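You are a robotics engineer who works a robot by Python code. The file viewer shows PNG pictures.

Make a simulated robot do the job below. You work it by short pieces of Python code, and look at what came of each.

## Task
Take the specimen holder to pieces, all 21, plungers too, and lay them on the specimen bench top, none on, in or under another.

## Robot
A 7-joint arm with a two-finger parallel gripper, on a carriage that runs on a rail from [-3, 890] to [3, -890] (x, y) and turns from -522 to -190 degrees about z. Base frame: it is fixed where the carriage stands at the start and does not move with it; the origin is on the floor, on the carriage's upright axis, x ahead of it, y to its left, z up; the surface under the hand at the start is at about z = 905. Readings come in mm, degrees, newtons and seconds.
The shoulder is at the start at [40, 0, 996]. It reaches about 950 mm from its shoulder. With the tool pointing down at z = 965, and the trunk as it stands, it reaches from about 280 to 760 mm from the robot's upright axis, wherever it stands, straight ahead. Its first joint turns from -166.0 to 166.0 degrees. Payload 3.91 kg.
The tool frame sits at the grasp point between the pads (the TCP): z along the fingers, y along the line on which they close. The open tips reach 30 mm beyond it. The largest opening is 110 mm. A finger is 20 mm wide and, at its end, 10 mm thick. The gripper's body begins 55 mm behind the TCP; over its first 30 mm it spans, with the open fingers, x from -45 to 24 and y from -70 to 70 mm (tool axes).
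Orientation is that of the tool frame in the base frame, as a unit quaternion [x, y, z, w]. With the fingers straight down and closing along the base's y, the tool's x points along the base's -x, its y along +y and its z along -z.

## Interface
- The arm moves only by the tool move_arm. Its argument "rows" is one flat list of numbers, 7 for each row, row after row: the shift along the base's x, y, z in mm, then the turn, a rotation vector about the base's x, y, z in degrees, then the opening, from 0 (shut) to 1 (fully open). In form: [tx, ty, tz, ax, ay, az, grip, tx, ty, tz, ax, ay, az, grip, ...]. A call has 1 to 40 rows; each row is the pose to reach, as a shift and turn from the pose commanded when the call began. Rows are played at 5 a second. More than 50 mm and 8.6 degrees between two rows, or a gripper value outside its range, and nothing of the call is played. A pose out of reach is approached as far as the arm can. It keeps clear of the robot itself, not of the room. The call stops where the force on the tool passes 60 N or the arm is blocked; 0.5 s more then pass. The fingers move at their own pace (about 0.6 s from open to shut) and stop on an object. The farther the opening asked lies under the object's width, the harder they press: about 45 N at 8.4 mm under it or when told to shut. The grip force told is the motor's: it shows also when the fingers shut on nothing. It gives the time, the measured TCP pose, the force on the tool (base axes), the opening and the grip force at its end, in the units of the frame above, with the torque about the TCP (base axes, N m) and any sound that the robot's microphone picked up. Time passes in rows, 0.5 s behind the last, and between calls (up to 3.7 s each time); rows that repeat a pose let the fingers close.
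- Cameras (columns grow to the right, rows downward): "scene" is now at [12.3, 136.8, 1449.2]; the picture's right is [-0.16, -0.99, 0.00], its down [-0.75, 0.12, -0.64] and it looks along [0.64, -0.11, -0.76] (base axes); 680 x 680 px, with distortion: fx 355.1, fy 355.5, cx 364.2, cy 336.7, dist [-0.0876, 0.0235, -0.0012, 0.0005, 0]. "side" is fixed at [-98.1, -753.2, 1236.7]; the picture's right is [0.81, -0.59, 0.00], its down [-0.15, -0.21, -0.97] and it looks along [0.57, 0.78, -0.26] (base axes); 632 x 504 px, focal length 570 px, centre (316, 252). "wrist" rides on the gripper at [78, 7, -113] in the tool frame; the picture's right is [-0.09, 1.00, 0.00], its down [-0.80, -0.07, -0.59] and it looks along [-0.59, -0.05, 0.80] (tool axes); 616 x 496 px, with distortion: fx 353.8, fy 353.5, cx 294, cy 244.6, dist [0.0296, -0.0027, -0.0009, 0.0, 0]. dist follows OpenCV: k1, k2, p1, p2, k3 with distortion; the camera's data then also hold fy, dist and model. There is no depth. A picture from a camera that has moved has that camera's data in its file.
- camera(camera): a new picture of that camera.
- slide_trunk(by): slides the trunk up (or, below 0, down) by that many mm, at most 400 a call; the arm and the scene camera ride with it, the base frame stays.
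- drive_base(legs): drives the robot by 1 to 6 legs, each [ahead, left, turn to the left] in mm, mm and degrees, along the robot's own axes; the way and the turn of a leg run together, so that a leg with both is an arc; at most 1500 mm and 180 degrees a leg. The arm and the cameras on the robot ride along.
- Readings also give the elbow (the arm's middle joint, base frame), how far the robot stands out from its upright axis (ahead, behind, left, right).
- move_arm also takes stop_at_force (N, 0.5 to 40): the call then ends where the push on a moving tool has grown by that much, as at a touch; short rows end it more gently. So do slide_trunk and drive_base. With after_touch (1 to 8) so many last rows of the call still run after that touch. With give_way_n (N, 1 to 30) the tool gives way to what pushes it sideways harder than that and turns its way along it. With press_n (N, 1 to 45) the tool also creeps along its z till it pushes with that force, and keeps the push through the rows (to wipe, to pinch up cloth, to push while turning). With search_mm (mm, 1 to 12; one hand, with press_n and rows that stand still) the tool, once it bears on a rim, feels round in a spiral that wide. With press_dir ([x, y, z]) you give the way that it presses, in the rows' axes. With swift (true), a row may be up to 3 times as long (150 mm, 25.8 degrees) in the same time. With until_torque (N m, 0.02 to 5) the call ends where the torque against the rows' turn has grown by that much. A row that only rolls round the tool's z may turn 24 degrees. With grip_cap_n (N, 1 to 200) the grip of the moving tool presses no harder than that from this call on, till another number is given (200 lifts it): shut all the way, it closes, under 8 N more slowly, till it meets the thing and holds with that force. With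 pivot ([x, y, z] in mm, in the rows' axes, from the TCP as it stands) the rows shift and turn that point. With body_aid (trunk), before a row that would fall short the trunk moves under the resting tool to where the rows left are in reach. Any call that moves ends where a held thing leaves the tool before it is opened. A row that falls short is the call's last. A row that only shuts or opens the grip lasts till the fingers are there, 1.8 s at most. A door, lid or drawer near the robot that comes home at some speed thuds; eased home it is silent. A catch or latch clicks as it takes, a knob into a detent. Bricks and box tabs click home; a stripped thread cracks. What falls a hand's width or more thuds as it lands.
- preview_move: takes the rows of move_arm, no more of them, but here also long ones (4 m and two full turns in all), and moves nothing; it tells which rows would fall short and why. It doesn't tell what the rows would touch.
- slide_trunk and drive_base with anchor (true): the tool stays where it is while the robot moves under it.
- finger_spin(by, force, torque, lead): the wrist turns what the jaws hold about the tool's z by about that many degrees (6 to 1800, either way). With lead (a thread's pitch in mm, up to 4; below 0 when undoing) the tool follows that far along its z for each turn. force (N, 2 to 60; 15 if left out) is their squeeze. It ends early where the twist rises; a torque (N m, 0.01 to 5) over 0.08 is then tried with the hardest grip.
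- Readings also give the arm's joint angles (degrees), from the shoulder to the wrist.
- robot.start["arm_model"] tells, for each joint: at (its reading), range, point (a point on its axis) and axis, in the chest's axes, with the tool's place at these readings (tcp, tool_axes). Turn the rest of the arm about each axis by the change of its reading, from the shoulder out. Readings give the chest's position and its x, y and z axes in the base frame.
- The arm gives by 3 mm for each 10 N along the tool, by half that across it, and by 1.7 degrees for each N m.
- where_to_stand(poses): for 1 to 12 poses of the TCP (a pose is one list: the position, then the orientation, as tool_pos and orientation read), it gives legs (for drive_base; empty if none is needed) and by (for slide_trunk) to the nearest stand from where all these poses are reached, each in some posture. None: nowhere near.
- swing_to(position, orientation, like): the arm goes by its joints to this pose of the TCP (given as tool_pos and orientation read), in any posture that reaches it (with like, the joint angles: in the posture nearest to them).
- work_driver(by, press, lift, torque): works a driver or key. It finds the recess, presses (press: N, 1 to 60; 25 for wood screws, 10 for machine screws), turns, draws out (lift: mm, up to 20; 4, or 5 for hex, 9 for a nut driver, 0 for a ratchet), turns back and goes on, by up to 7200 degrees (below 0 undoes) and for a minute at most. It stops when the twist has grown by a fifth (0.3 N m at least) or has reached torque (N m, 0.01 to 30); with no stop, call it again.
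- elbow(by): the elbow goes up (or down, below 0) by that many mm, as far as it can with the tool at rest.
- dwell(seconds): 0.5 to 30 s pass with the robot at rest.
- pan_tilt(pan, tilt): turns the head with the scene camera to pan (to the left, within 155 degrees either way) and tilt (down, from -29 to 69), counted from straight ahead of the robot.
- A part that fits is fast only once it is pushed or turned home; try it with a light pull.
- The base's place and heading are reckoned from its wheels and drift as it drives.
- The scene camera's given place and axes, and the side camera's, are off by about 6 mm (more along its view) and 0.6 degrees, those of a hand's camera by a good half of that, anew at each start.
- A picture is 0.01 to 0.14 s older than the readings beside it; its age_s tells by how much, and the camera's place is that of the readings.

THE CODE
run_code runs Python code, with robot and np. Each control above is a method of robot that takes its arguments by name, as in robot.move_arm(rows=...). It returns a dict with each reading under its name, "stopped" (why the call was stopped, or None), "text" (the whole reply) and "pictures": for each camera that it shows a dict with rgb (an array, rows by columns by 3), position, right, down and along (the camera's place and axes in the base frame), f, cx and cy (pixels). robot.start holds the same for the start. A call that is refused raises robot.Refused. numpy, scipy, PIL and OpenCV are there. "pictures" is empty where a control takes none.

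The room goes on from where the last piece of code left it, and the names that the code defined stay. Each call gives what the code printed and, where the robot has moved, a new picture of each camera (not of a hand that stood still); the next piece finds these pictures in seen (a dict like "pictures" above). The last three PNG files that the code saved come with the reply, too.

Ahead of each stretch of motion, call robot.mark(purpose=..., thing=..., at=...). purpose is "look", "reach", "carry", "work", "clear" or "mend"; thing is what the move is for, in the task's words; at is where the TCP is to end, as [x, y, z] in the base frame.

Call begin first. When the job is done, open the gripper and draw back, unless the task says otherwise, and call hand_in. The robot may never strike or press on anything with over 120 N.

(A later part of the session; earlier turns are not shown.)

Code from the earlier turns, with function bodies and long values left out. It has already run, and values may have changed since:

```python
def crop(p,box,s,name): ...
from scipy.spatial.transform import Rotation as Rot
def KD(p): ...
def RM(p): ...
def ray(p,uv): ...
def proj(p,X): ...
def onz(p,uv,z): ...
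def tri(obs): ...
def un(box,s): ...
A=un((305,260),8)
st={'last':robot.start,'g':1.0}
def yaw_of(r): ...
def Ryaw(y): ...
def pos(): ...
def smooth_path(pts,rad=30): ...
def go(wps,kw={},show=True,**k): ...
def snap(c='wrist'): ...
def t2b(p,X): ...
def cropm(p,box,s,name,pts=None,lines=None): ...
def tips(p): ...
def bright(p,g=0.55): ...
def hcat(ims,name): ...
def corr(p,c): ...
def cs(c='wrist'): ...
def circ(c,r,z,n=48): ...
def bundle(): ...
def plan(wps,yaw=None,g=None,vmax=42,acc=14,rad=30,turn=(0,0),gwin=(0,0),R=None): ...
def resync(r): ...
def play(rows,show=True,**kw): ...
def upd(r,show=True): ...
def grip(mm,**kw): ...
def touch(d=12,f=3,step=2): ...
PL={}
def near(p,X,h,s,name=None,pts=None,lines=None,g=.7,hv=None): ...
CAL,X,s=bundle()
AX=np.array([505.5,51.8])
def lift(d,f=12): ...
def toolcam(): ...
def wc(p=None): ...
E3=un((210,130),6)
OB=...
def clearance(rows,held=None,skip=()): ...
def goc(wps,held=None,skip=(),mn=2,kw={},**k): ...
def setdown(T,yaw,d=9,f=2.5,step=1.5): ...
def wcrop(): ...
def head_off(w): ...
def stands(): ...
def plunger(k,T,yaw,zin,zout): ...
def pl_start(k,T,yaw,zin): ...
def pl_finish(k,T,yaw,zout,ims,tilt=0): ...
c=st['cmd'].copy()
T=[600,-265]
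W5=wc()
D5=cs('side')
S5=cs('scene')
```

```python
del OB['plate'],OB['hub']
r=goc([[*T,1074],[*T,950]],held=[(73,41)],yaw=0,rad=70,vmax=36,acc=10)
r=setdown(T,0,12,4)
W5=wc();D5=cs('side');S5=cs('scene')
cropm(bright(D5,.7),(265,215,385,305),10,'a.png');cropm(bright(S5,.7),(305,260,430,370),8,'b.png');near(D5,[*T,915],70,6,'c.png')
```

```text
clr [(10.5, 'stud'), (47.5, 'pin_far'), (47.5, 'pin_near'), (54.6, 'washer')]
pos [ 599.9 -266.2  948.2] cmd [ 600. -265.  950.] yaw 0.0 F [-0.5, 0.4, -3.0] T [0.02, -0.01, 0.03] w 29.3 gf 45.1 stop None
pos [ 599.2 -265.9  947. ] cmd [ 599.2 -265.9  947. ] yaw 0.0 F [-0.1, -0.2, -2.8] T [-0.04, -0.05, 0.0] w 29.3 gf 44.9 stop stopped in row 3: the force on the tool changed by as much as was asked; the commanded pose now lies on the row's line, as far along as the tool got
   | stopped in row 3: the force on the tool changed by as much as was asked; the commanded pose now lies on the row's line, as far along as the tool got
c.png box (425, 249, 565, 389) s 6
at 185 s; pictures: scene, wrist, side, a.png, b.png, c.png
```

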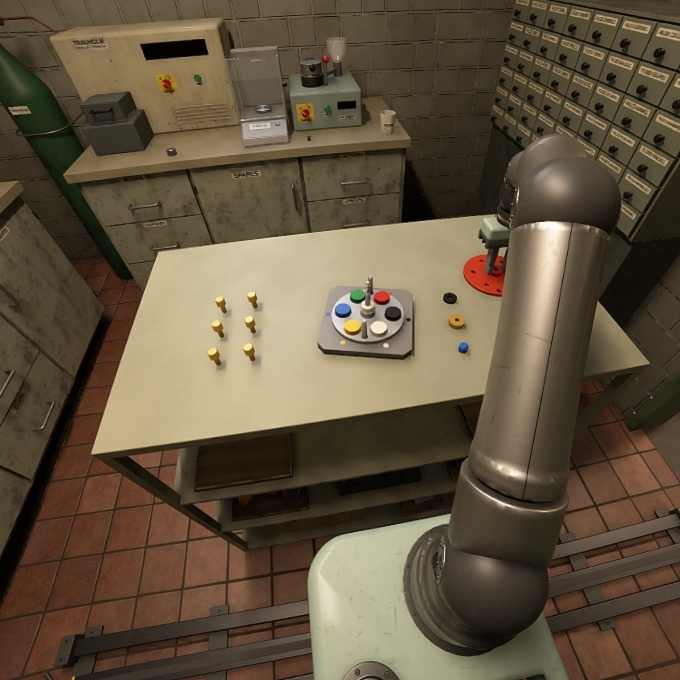

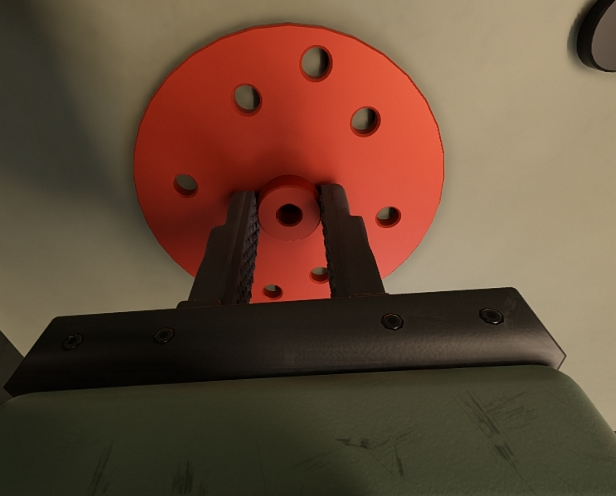

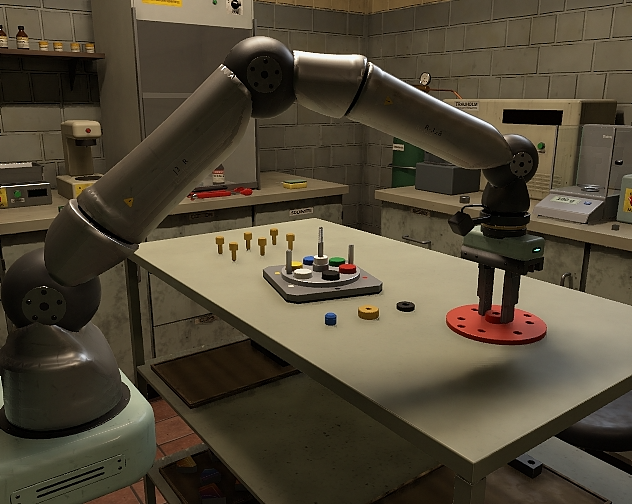

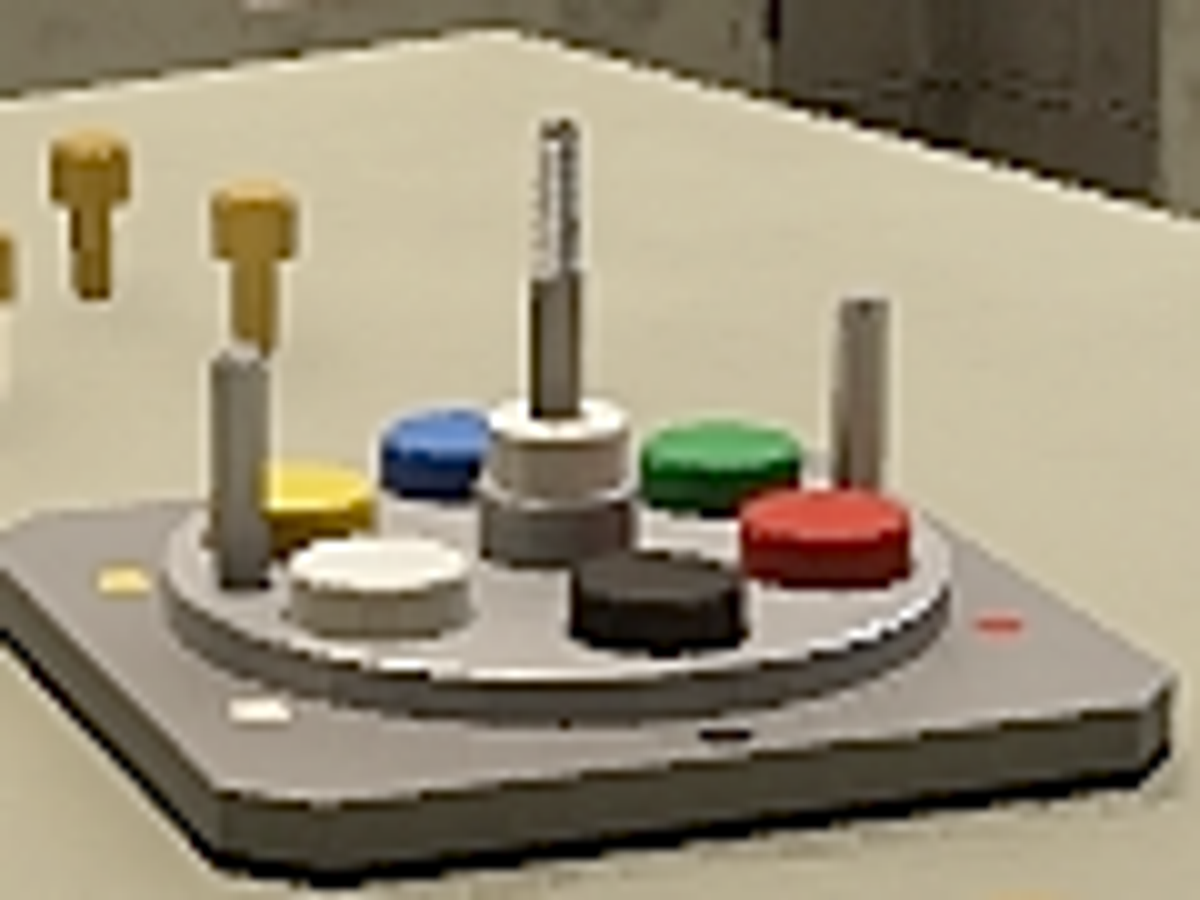

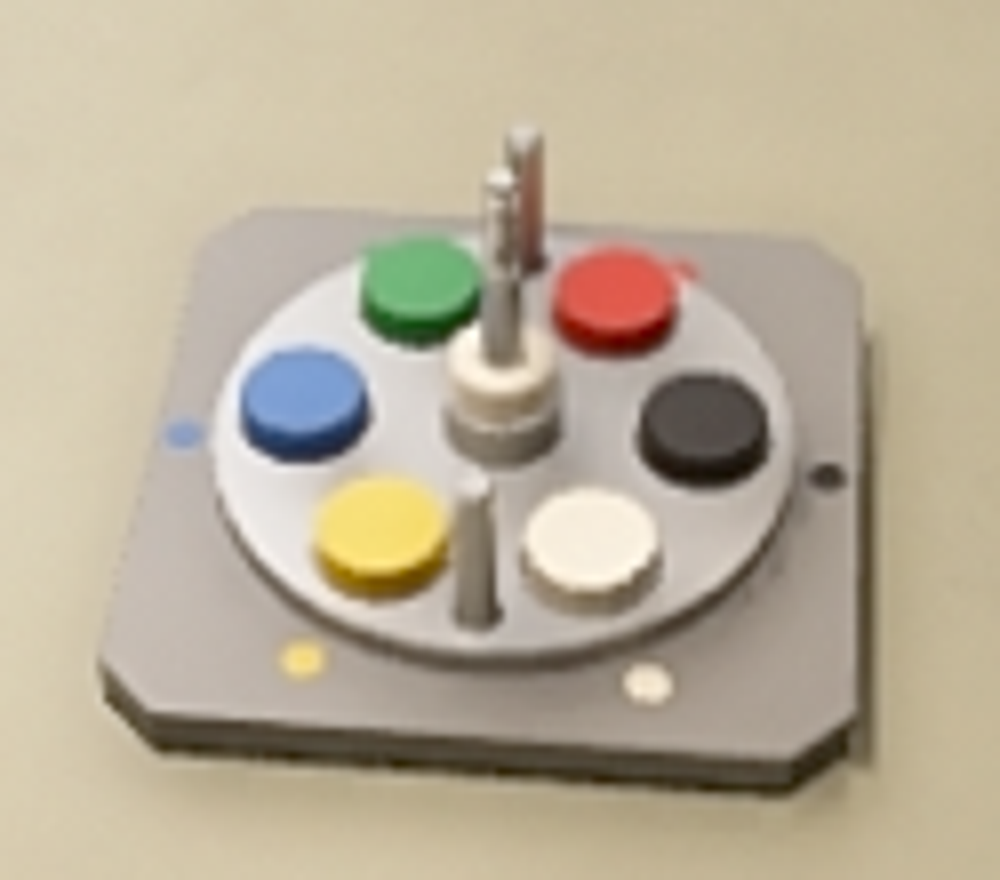

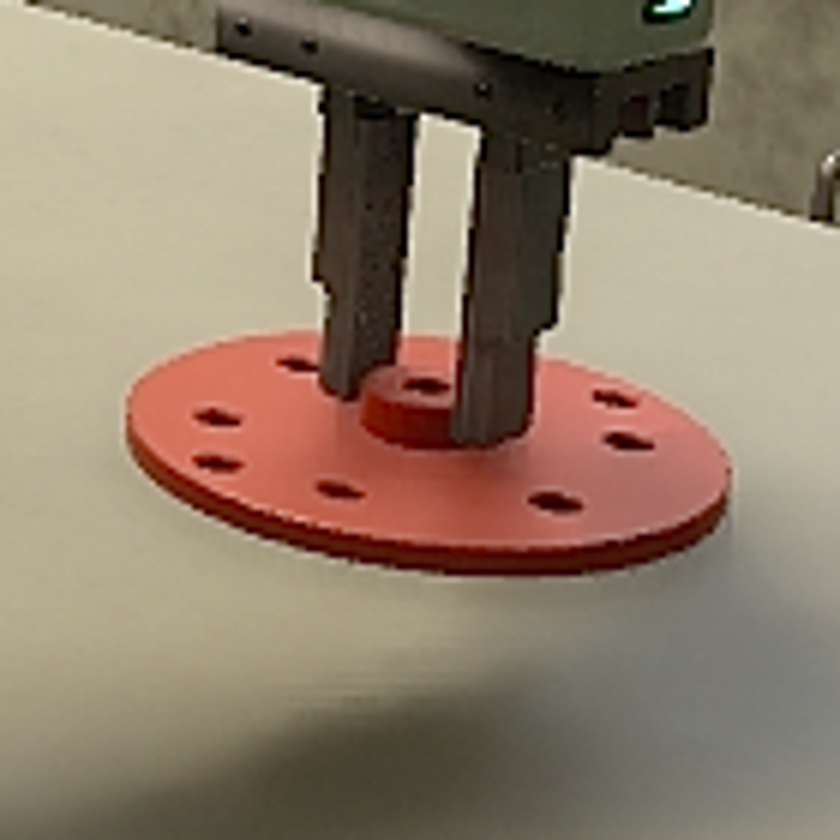

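```python
Bd=un((265,215),10)
def zat(p,uv,xy,r=0):
    o,d=ray(p,uv); h=np.hypot(*(np.array(xy)-o[:2]))-r; return o[2]+d[2]*h/np.hypot(*d[:2])
for n,uv,rr in [('stud top',(560,121),0),('thread start',(557,279),5),('spacer top c',(558,417),0),('spacer top front',(558,440),13),('spacer bot front',(558,497),13),('hub top front',(558,508),15),('hub bot',(558,568),15),('disc top front',(558,680),73),('disc bot front',(558,724),73)]:
    print(n,round(zat(D5,Bd(*uv),AX,rr),1))
SP={'yellow':((380,524),(291,481)),'white':((591,538),(378,561)),'black':((704,413),(659,573)),'red':((616,288),(825,512)),'green':((421,277),(719,441)),'blue':((304,390),(460,428))}
for k,(a,b) in SP.items(): print(k,*tri([(S5,A(*a)),(D5,Bd(*b))]))
nm={'yellow':'pl_yellow','white':'pl_white','black':'pl_black','red':'pl_red','green':'pl_far','blue':'pl_blue'}
L=[circ(X[v],16,z) for v in nm.values() for z in (941.5,)]+[circ(AX,13,958),circ(AX,15,945),circ(AX,73,932)]
cropm(bright(D5,.7),(265,215,385,305),10,'a.png',lines=L);cropm(bright(S5,.7),(305,260,430,370),8,'b.png',lines=L)
```

```text
stud top 1013.2
thread start 985.0
spacer top c 957.6
spacer top front 956.9
spacer bot front 946.2
hub top front 944.7
hub bot 933.3
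disc top front 930.9
disc bot front 922.9
yellow [470.2  87.2 942.5] [0.7 0.7]
white [456.7  38.9 941.8] [0.1 0.1]
black [492.2   3.4 942.1] [0.2 0.2]
red [539.9  15.6 942.2] [0.2 0.2]
green [553.3  64.  942.2] [0.4 0.4]
blue [517.7  99.1 942.5] [0.4 0.4]
at 185 s; pictures: a.png, b.png
```

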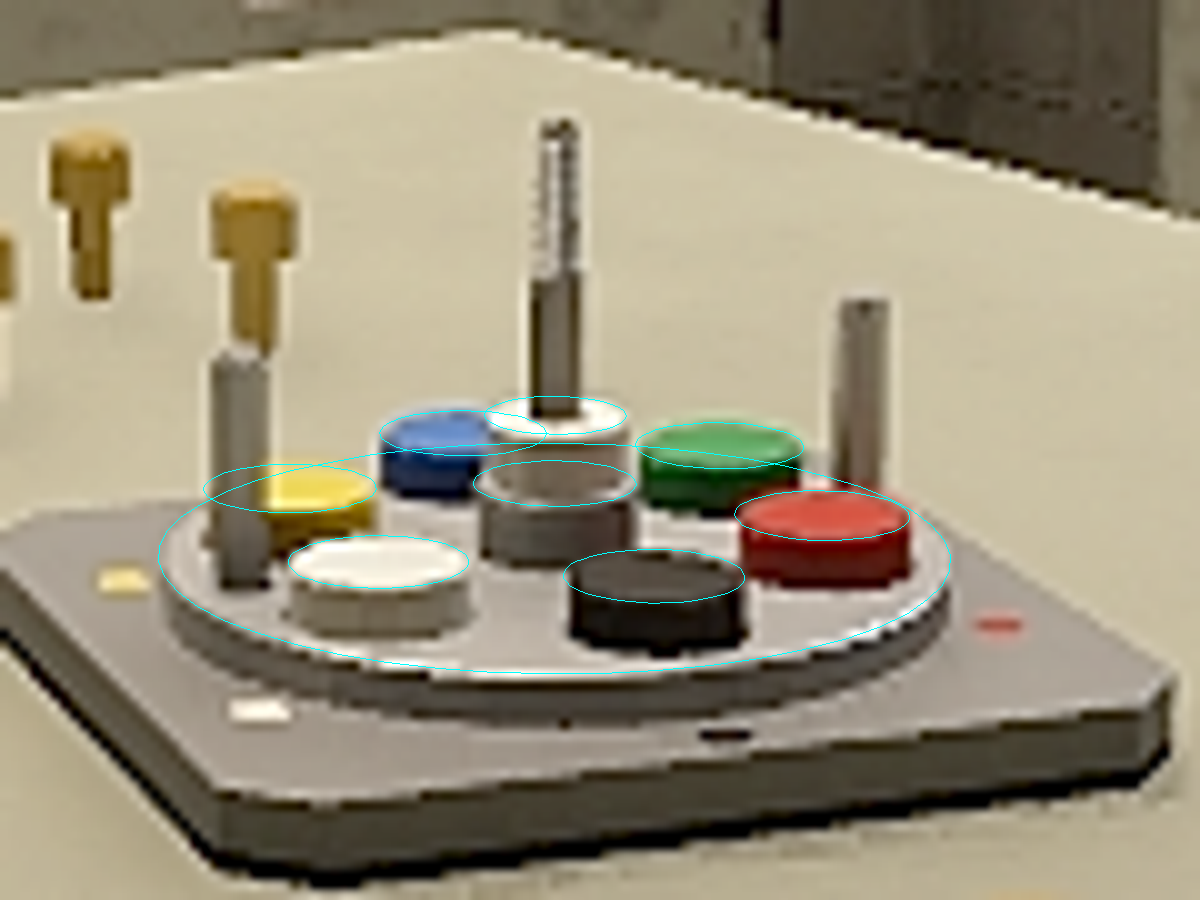

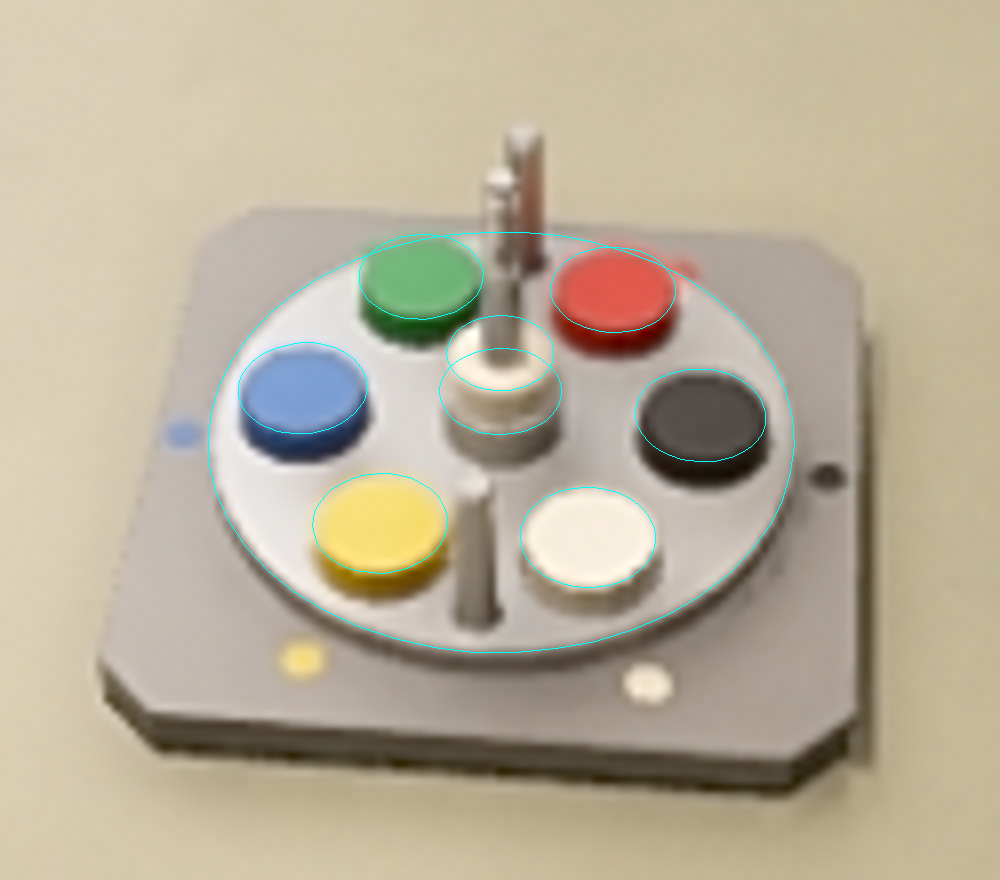

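```python
SPX={k:(X[v][:2]+tri([(S5,A(*SP[k][0])),(D5,Bd(*SP[k][1]))])[0][:2])/2 for k,v in nm.items()}
for k,v in SPX.items(): OB['sp_'+k]=(*v,16,942.3)
OB['disc']=(*AX,73,932);OB['dhub']=(*AX,15,945.5);OB['spacer']=(*AX,13,958)
robot.mark(purpose='clear',thing='red pressure plate of the specimen holder',at=[*T,946])
r=play([[0,0,-1,0,0,0,26/110],[0,0,-1,0,0,0,40/110]])
st['cmd'][2]=r['tool_pos'][2]
OB['set_plate']=(*T,73,913);OB['set_phub']=(*T,15,924)
c=st['cmd'].copy()
robot.mark(purpose='reach',thing='white spacer of the specimen holder',at=[*AX,978.5])
r=goc([[c[0],c[1],1064],[*AX,1064],[*AX,978.5]],yaw=0,rad=[90,25])
W5=wc();D5=cs('side')
cropm(bright(W5,.7),(210,130,370,290),6,'b.png',tips(W5),[circ(AX,12,957.5),circ(AX,3,1013)]);cropm(bright(D5,.7),(275,205,365,295),10,'c.png',tips(D5))
```

```text
pos [ 598.9 -265.9  945. ] cmd [ 599.6 -265.4  945.8] yaw 0.0 F [0.1, -0.5, -0.3] T [0.02, 0.02, 0.0] w 40.0 gf 0.0 stop None
  clr [(2.0, 'set_plate'), (4.6, 'set_phub'), (5.0, 'dhub'), (6.2, 'sp_black')]
pos [505.4  51.4 979.9] cmd [505.5  51.7 978.9] yaw 0.0 F [0.1, 0.0, -0.2] T [0.01, -0.06, -0.02] w 40.0 gf 0.0 stop None
at 189 s; pictures: scene, wrist, side, b.png, c.png
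```

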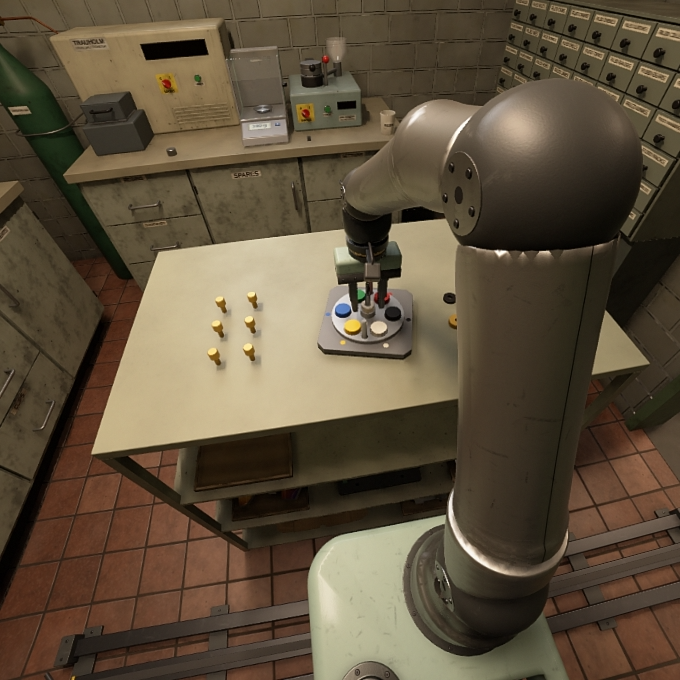

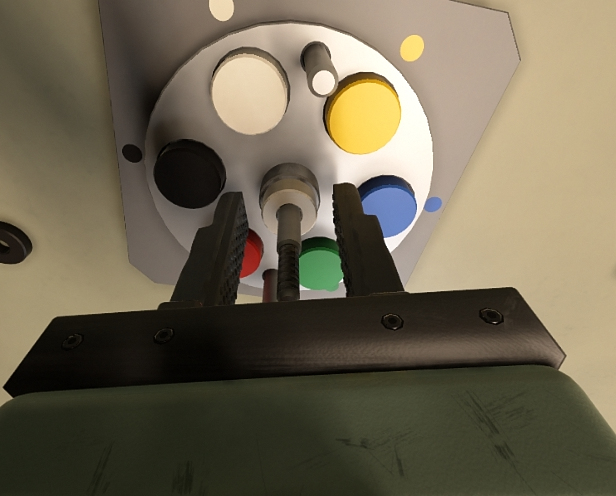

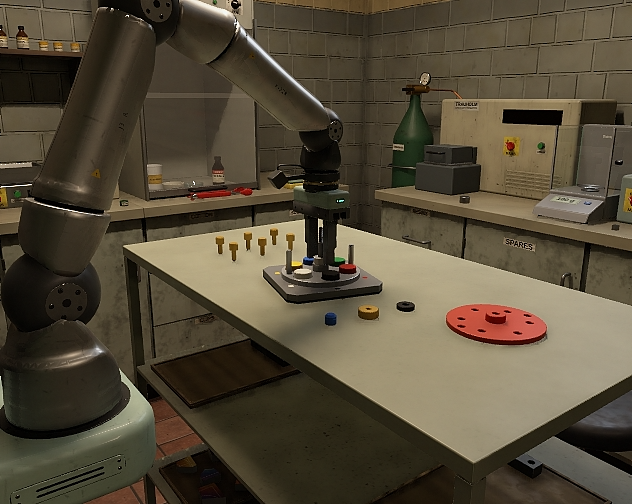

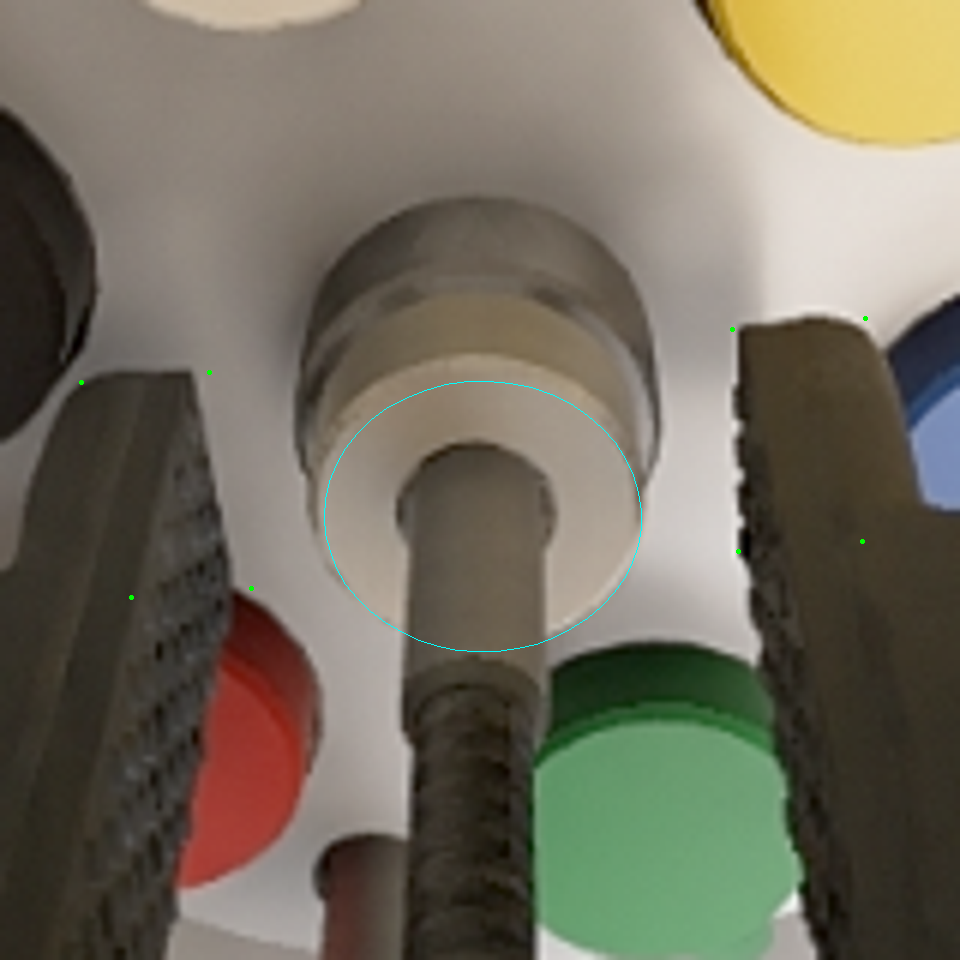

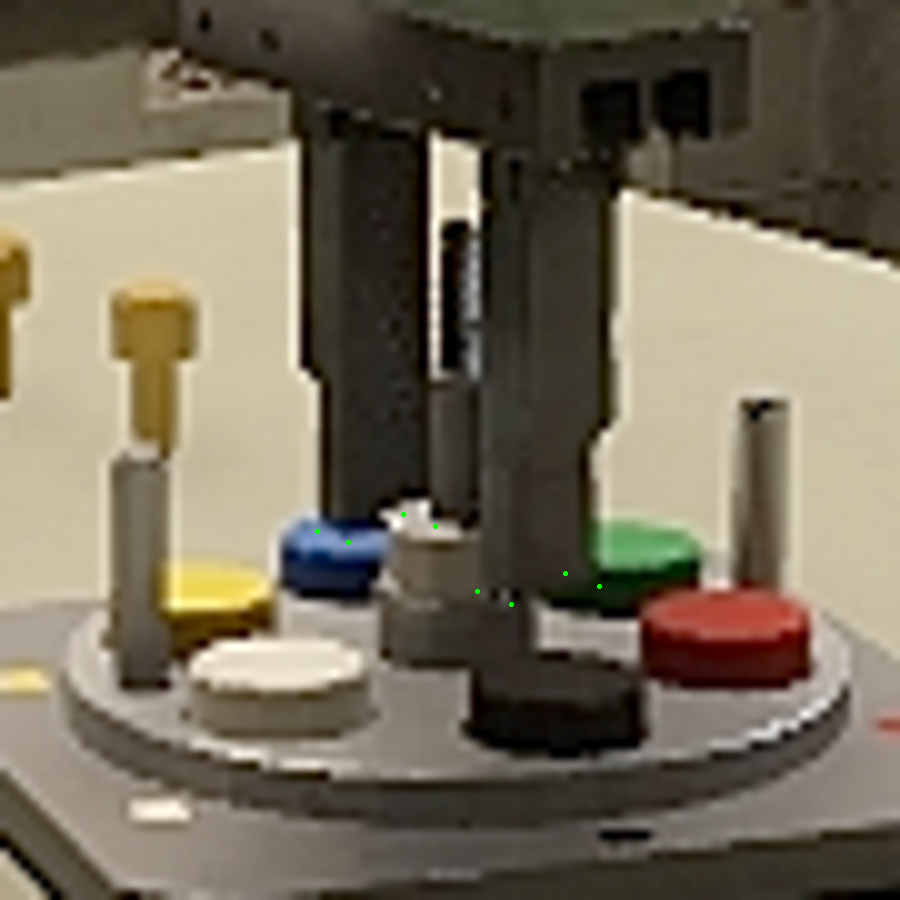

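```python
W7=W5
r=grip(20); assert 23<r['width']<28
T=[610,-140];PL['spacer']=T;del OB['spacer']
robot.mark(purpose='carry',thing='white spacer of the specimen holder',at=[*T,938])
r=lift(76,15); assert not r['stopped']
i1=wcrop()
goc([[*T,1058],[*T,942.5]],held=[(13,34)],yaw=0,rad=70)
setdown(T,0,10.5)
robot.mark(purpose='clear',thing='white spacer of the specimen holder',at=[*T,938])
grip(37);OB['set_spacer']=(*T,13,917)
hcat([i1,wcrop()],'a.png')
G=X['pin_far'][:2]+[-.5,0];c=st['cmd'].copy()
robot.mark(purpose='reach',thing='guide pin of the specimen holder',at=[*G,986])
goc([[c[0],c[1],1032],[*G,1032],[*G,986]],yaw=0,g=24/110,rad=[65,22],gwin=(30,50))
W5=wc();D5=cs('side')
cropm(bright(W5,.7),(210,130,370,290),6,'b.png',tips(W5),[circ(G,4,976),circ(G,5,932)]);cropm(bright(D5,.7),(285,205,375,295),10,'c.png',tips(D5))
```

```text
pos [505.5  51.4 979.9] cmd [505.5  51.6 979.1] yaw 0.0 F [0.5, -0.7, -0.7] T [-0.01, -0.03, 0.03] w 24.6 gf 22.1 stop None
   | mean force: [0.29, 0.08, 0.24]
pos [ 507.    52.5 1056.5] cmd [ 505.9   51.8 1055.5] yaw 0.0 F [0.5, 0.3, 0.2] T [-0.04, -0.01, 0.02] w 24.6 gf 22.2 stop None
  clr [(8.5, 'stud'), (29.5, 'set_plate'), (42.0, 'washer'), (45.5, 'pin_far')]
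pos [ 609.8 -139.   943.2] cmd [ 610.  -139.8  942.7] yaw 0.0 F [0.7, -0.1, 0.7] T [-0.03, -0.01, -0.03] w 24.6 gf 22.5 stop None
pos [ 611.  -138.9  939.8] cmd [ 611.  -138.9  939.8] yaw 0.0 F [1.0, -0.4, 0.2] T [-0.01, 0.02, 0.03] w 24.6 gf 22.2 stop stopped in row 5: the force on the tool changed by as much as was asked; the commanded pose now lies on the row's line, as far along as the tool got
   | stopped in row 5: the force on the tool changed by as much as was asked; the commanded pose now lies on the row's line, as far along as the tool got
pos [ 611.  -139.   939.8] cmd [ 610.4 -139.4  939.8] yaw 0.0 F [0.3, 1.2, 0.2] T [-0.03, 0.0, 0.01] w 36.6 gf 0.1 stop None
   | mean force: [0.26, 0.34, 0.18]
  clr [(4.9, 'set_spacer'), (5.5, 'pin_far'), (13.7, 'sp_green'), (13.7, 'sp_red')]
pos [562.4  35.8 985. ] cmd [563.   35.3 985.8] yaw 0.1 F [-0.6, 0.5, 0.3] T [-0.03, -0.01, 0.04] w 24.8 gf 0.1 stop None
at 201 s; pictures: scene, wrist, side, a.png, b.png, c.png
```

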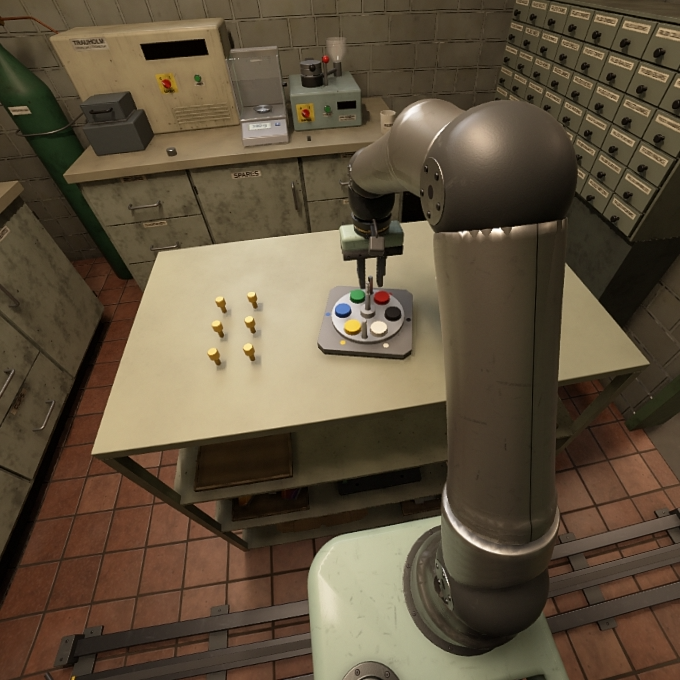

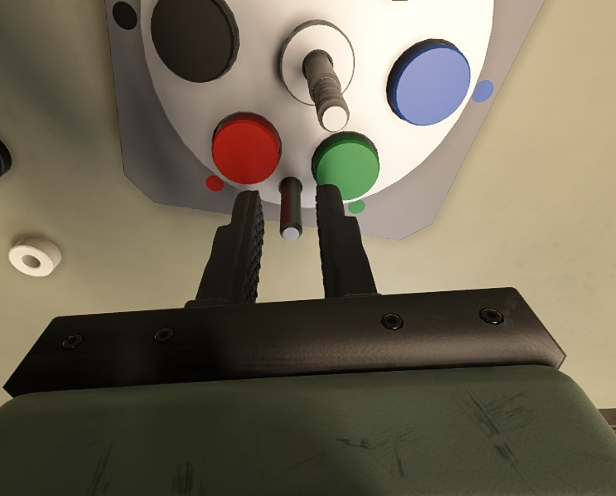

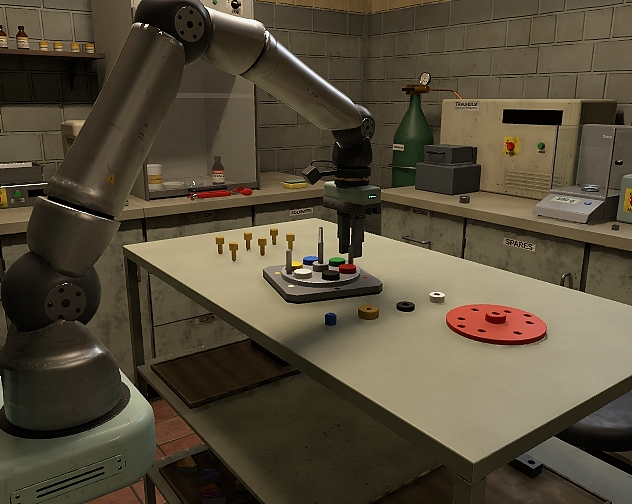

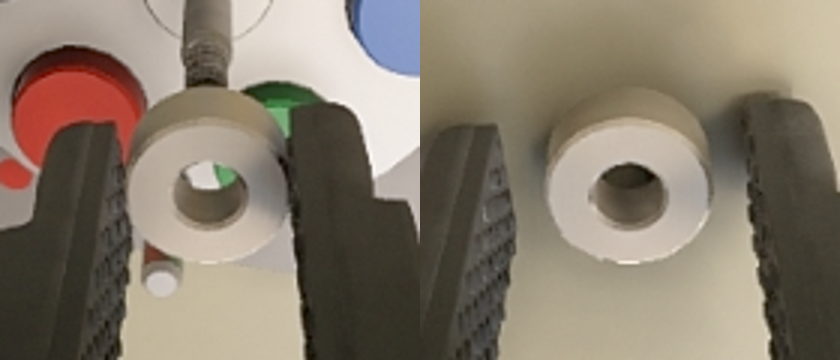

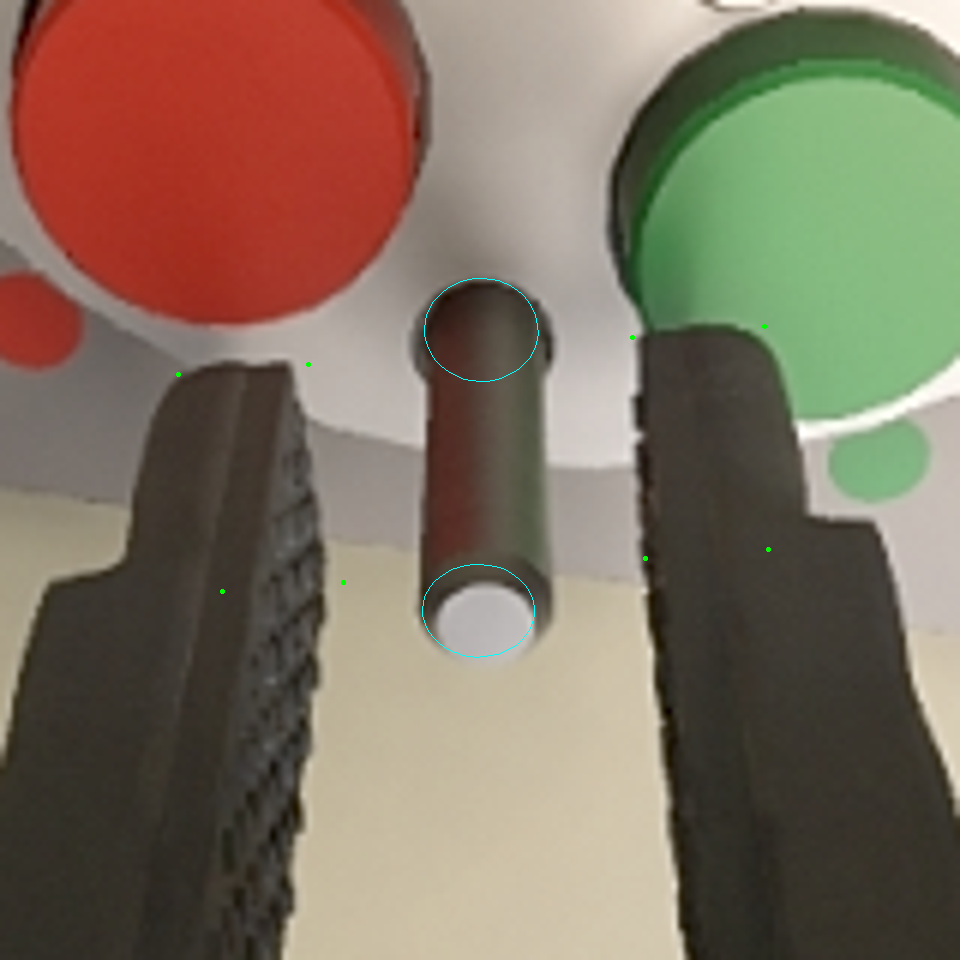

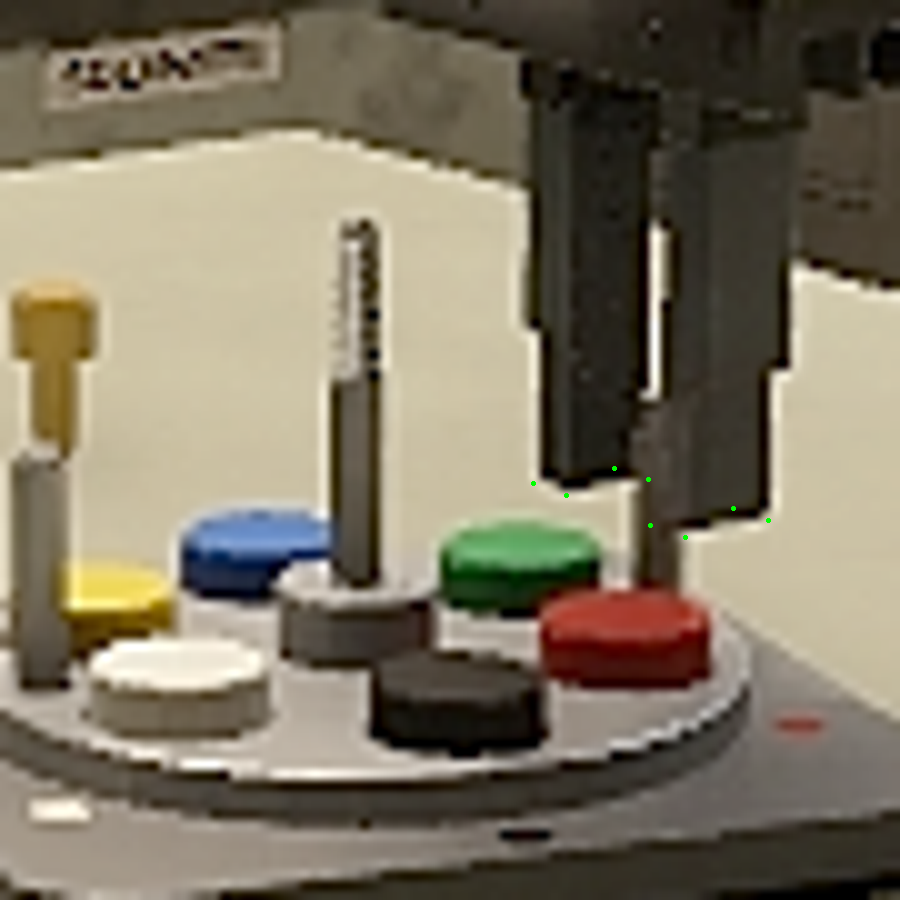

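```python
W8=W5
r=play([[.6,.5,0,0,0,0,17/110],[.6,.5,0,0,0,0,0]])
T=[680,40];PL['pin_far']=T
robot.mark(purpose='carry',thing='guide pin of the specimen holder',at=[*T,978])
r=play([[0,0,z,0,0,0,0] for z in (1.5,3,5,7,10,14,19,24,29,34,39,42)],stop_at_force=20)
W5=wc();D5=cs('side');S5=cs('scene')
cropm(bright(W5,.7),(210,130,370,290),6,'b.png');cropm(bright(D5,.7),(285,205,385,305),10,'c.png',tips(D5))
```

```text
pos [564.2  34.5 986.1] cmd [563.8  35.5 985.8] yaw 0.1 F [-0.7, 0.1, 1.3] T [0.02, 0.04, -0.01] w 8.6 gf 44.8 stop None
pos [ 562.7   35.5 1027.8] cmd [ 563.5   35.5 1027.8] yaw 0.1 F [-0.7, -0.1, -0.5] T [0.01, -0.02, -0.04] w 8.6 gf 44.9 stop None
at 205 s; pictures: scene, wrist, side, b.png, c.png
```

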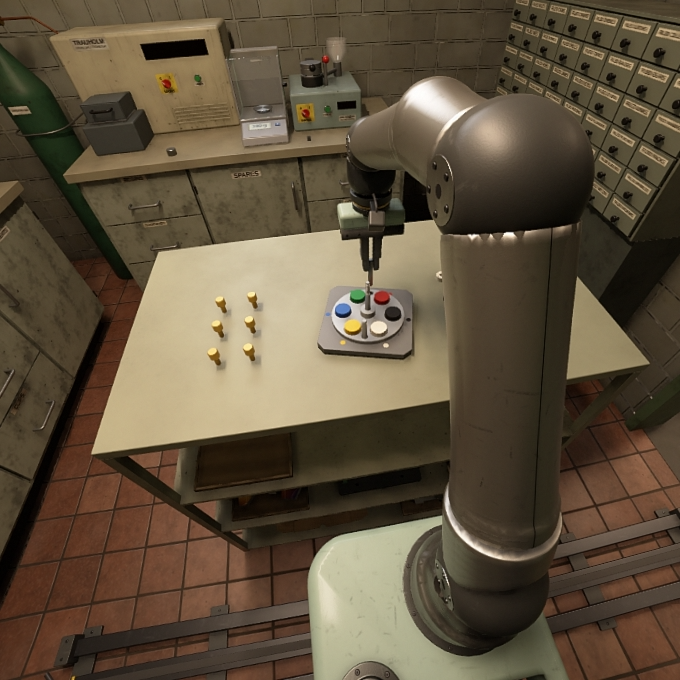

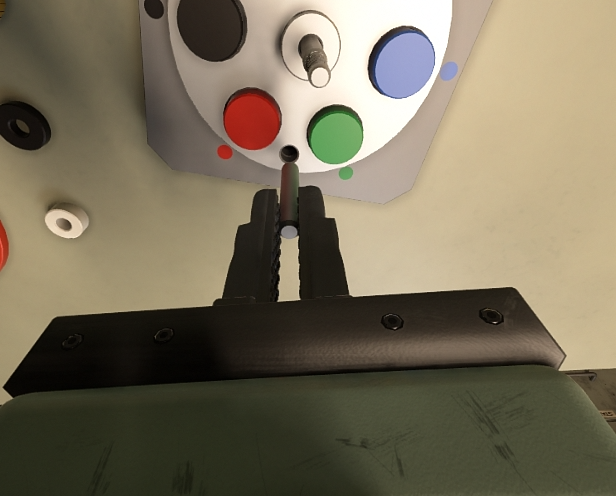

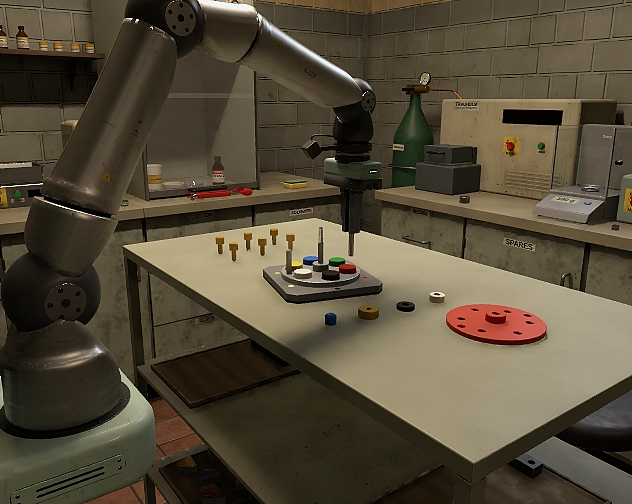

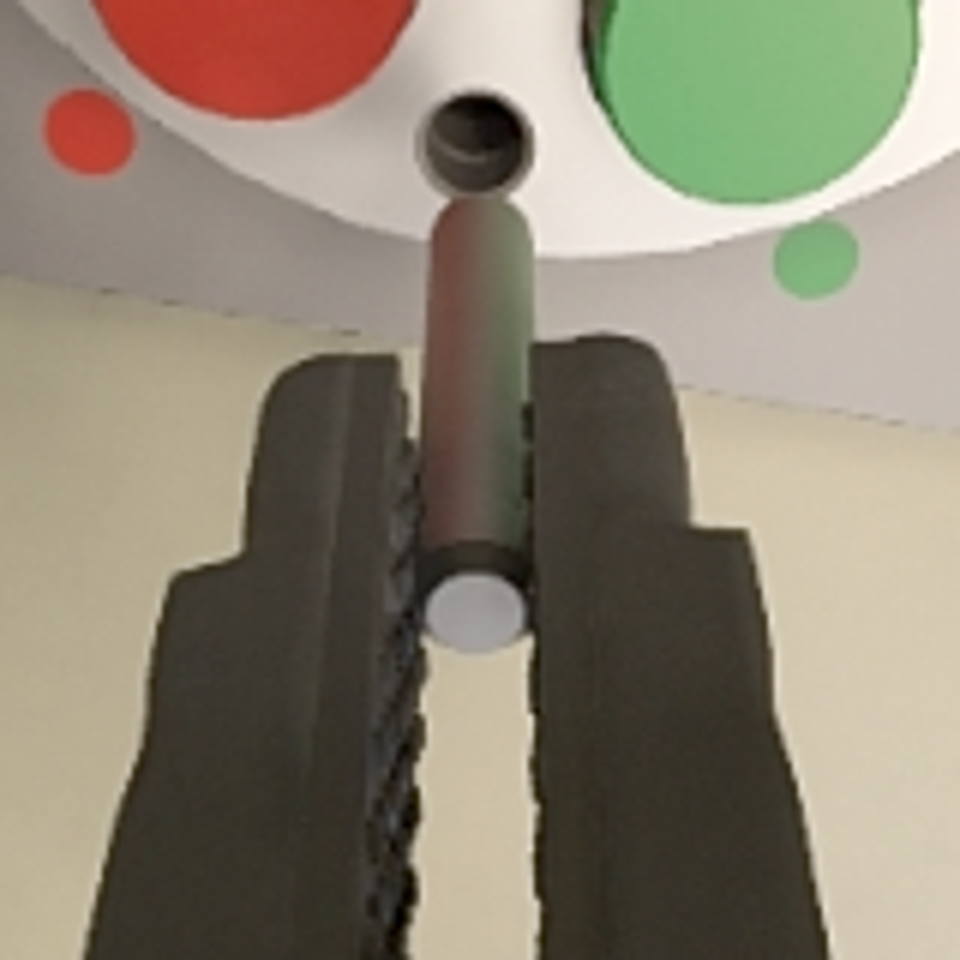

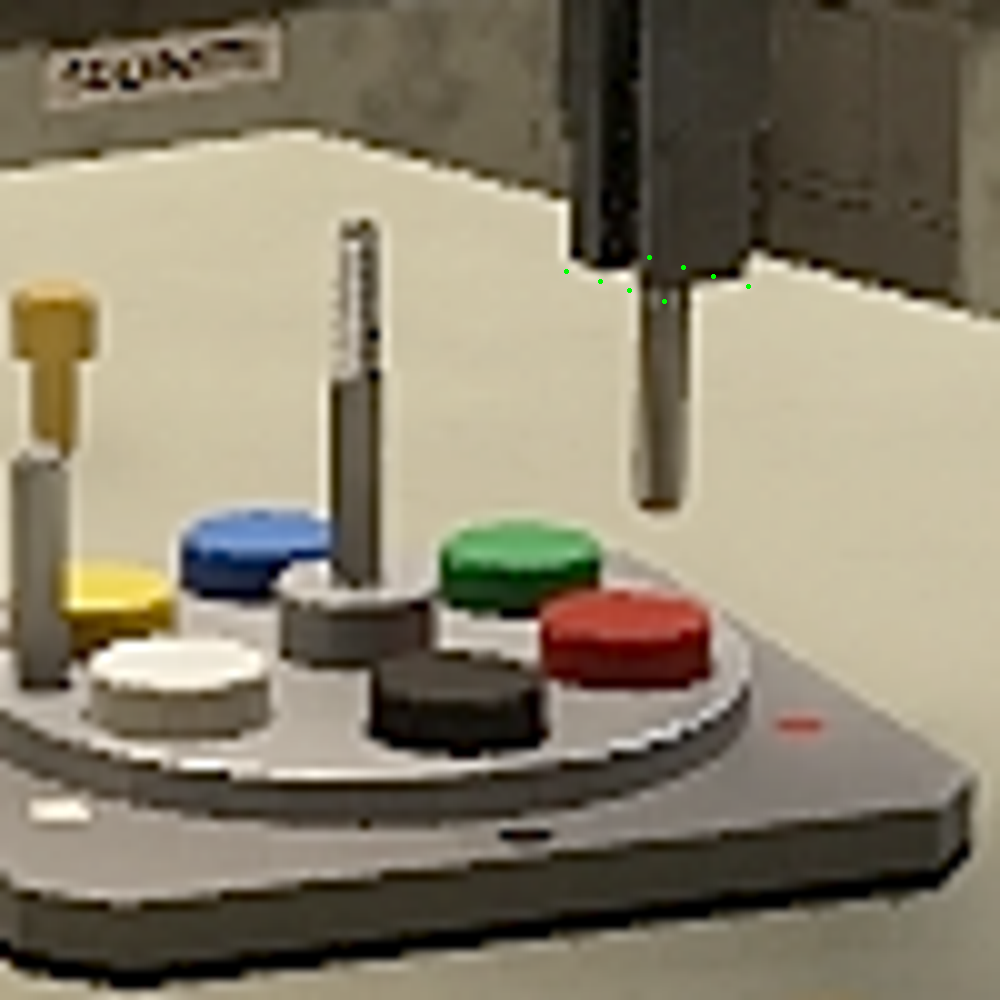

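```python
Be=un((285,205),10)
zb=zat(D5,Be(659,511),st['cmd'][:2],3.5);print('bottom',zb,'below tcp',st['cmd'][2]-zb)
top=onz(W5,E3(475,613),975.8+42);bot=onz(W5,E3(482,194),zb+1.5)+[5,0,0]
print(top,bot,np.degrees((top-bot)[:2]/62))
print('before',onz(W8,E3(484,622),975.8),onz(W8,E3(483,345),932))
print(st['R'].apply([0,0,1])*57.3, Rot.from_quat(r['orientation']).apply([0,0,1])*57.3)
c=st['cmd']
near(D5,[c[0],c[1],978],20,22,'a.png',lines=[np.array([[c[0]+s*4,c[1]-s*3.3,zb],[c[0]+s*4,c[1]-s*3.3,1000]]) for s in(-1,1)])
```

```text
bottom 954.152676618763 below tcp 73.67544838123695
[ 564.1   35.1 1017.8] [564.   35.9 955.7] [ 0.1 -0.8]
before [564.3  35.5 975.8] [564.7  35.2 932. ]
[ -0.    0.2 -57.3] [ -0.    0.2 -57.3]
a.png box (330, 223, 370, 263) s 22
at 205 s; pictures: a.png
```

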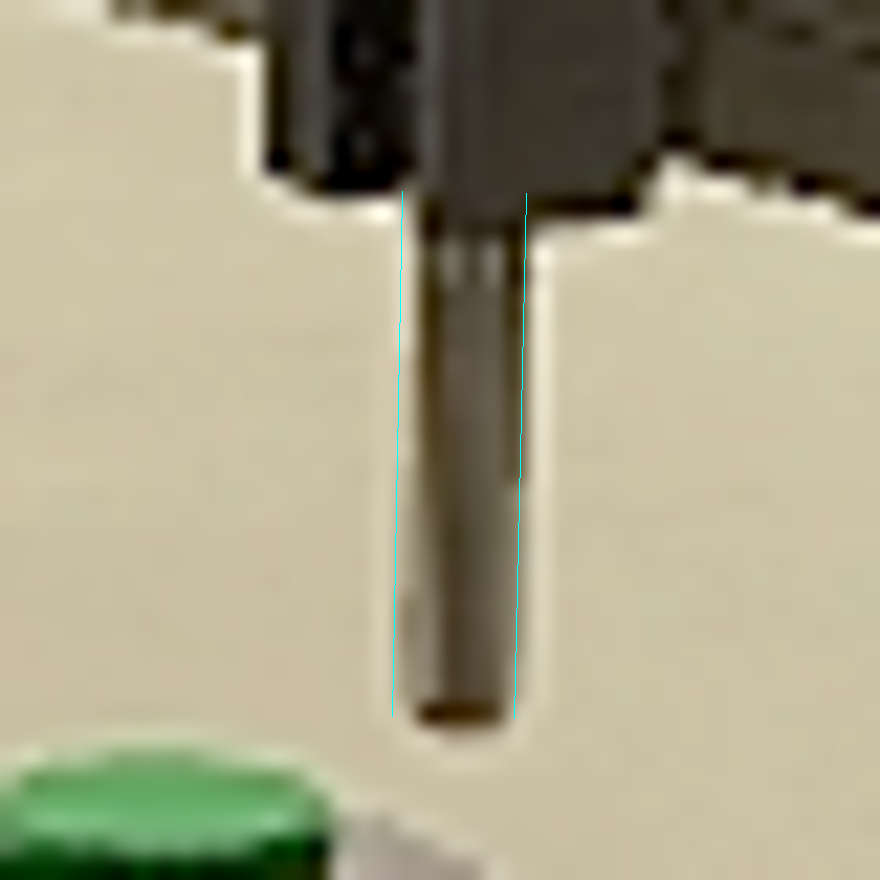

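```python
T=[690,-55];PL['pin_far']=T;del OB['pin_far']
robot.mark(purpose='carry',thing='guide pin of the specimen holder',at=[*T,979])
goc([[*T,1034],[*T,983.5]],held=[(5,74)],yaw=0,rad=36)
setdown(T,0,10.5,2.5,1.3)
i1=wcrop()
robot.mark(purpose='clear',thing='guide pin of the specimen holder',at=[*T,979])
play([[0,0,0,0,0,0,w/110] for w in (12,18,26)]);OB['set_pin_far']=(*T,5,970)
hcat([i1,wcrop(),near(cs('side'),[*T,940],30,6)],'a.png')
```

```text
clr [(11.5, 'sp_green'), (11.5, 'sp_red'), (21.8, 'disc'), (31.8, 'base')]
pos [690.1 -55.9 982.3] cmd [690.  -55.2 983.2] yaw 0.1 F [0.0, 0.3, -0.7] T [0.01, -0.04, -0.01] w 8.6 gf 45.1 stop None
pos [689.5 -55.5 979. ] cmd [689.5 -55.5 979. ] yaw 0.1 F [0.2, 0.2, 0.5] T [0.02, -0.01, 0.04] w 8.6 gf 45.2 stop stopped in row 5: the force on the tool changed by as much as was asked; the commanded pose now lies on the row's line, as far along as the tool got
   | stopped in row 5: the force on the tool changed by as much as was asked; the commanded pose now lies on the row's line, as far along as the tool got
pos [689.5 -55.7 979. ] cmd [689.8 -55.4 979. ] yaw 0.0 F [-1.2, -0.4, 0.0] T [-0.01, -0.01, 0.02] w 26.4 gf 0.1 stop None
   | mean force: [-0.11, -0.08, -0.11]
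None box (403, 233, 463, 293) s 6
at 210 s; pictures: scene, wrist, side, a.png
```

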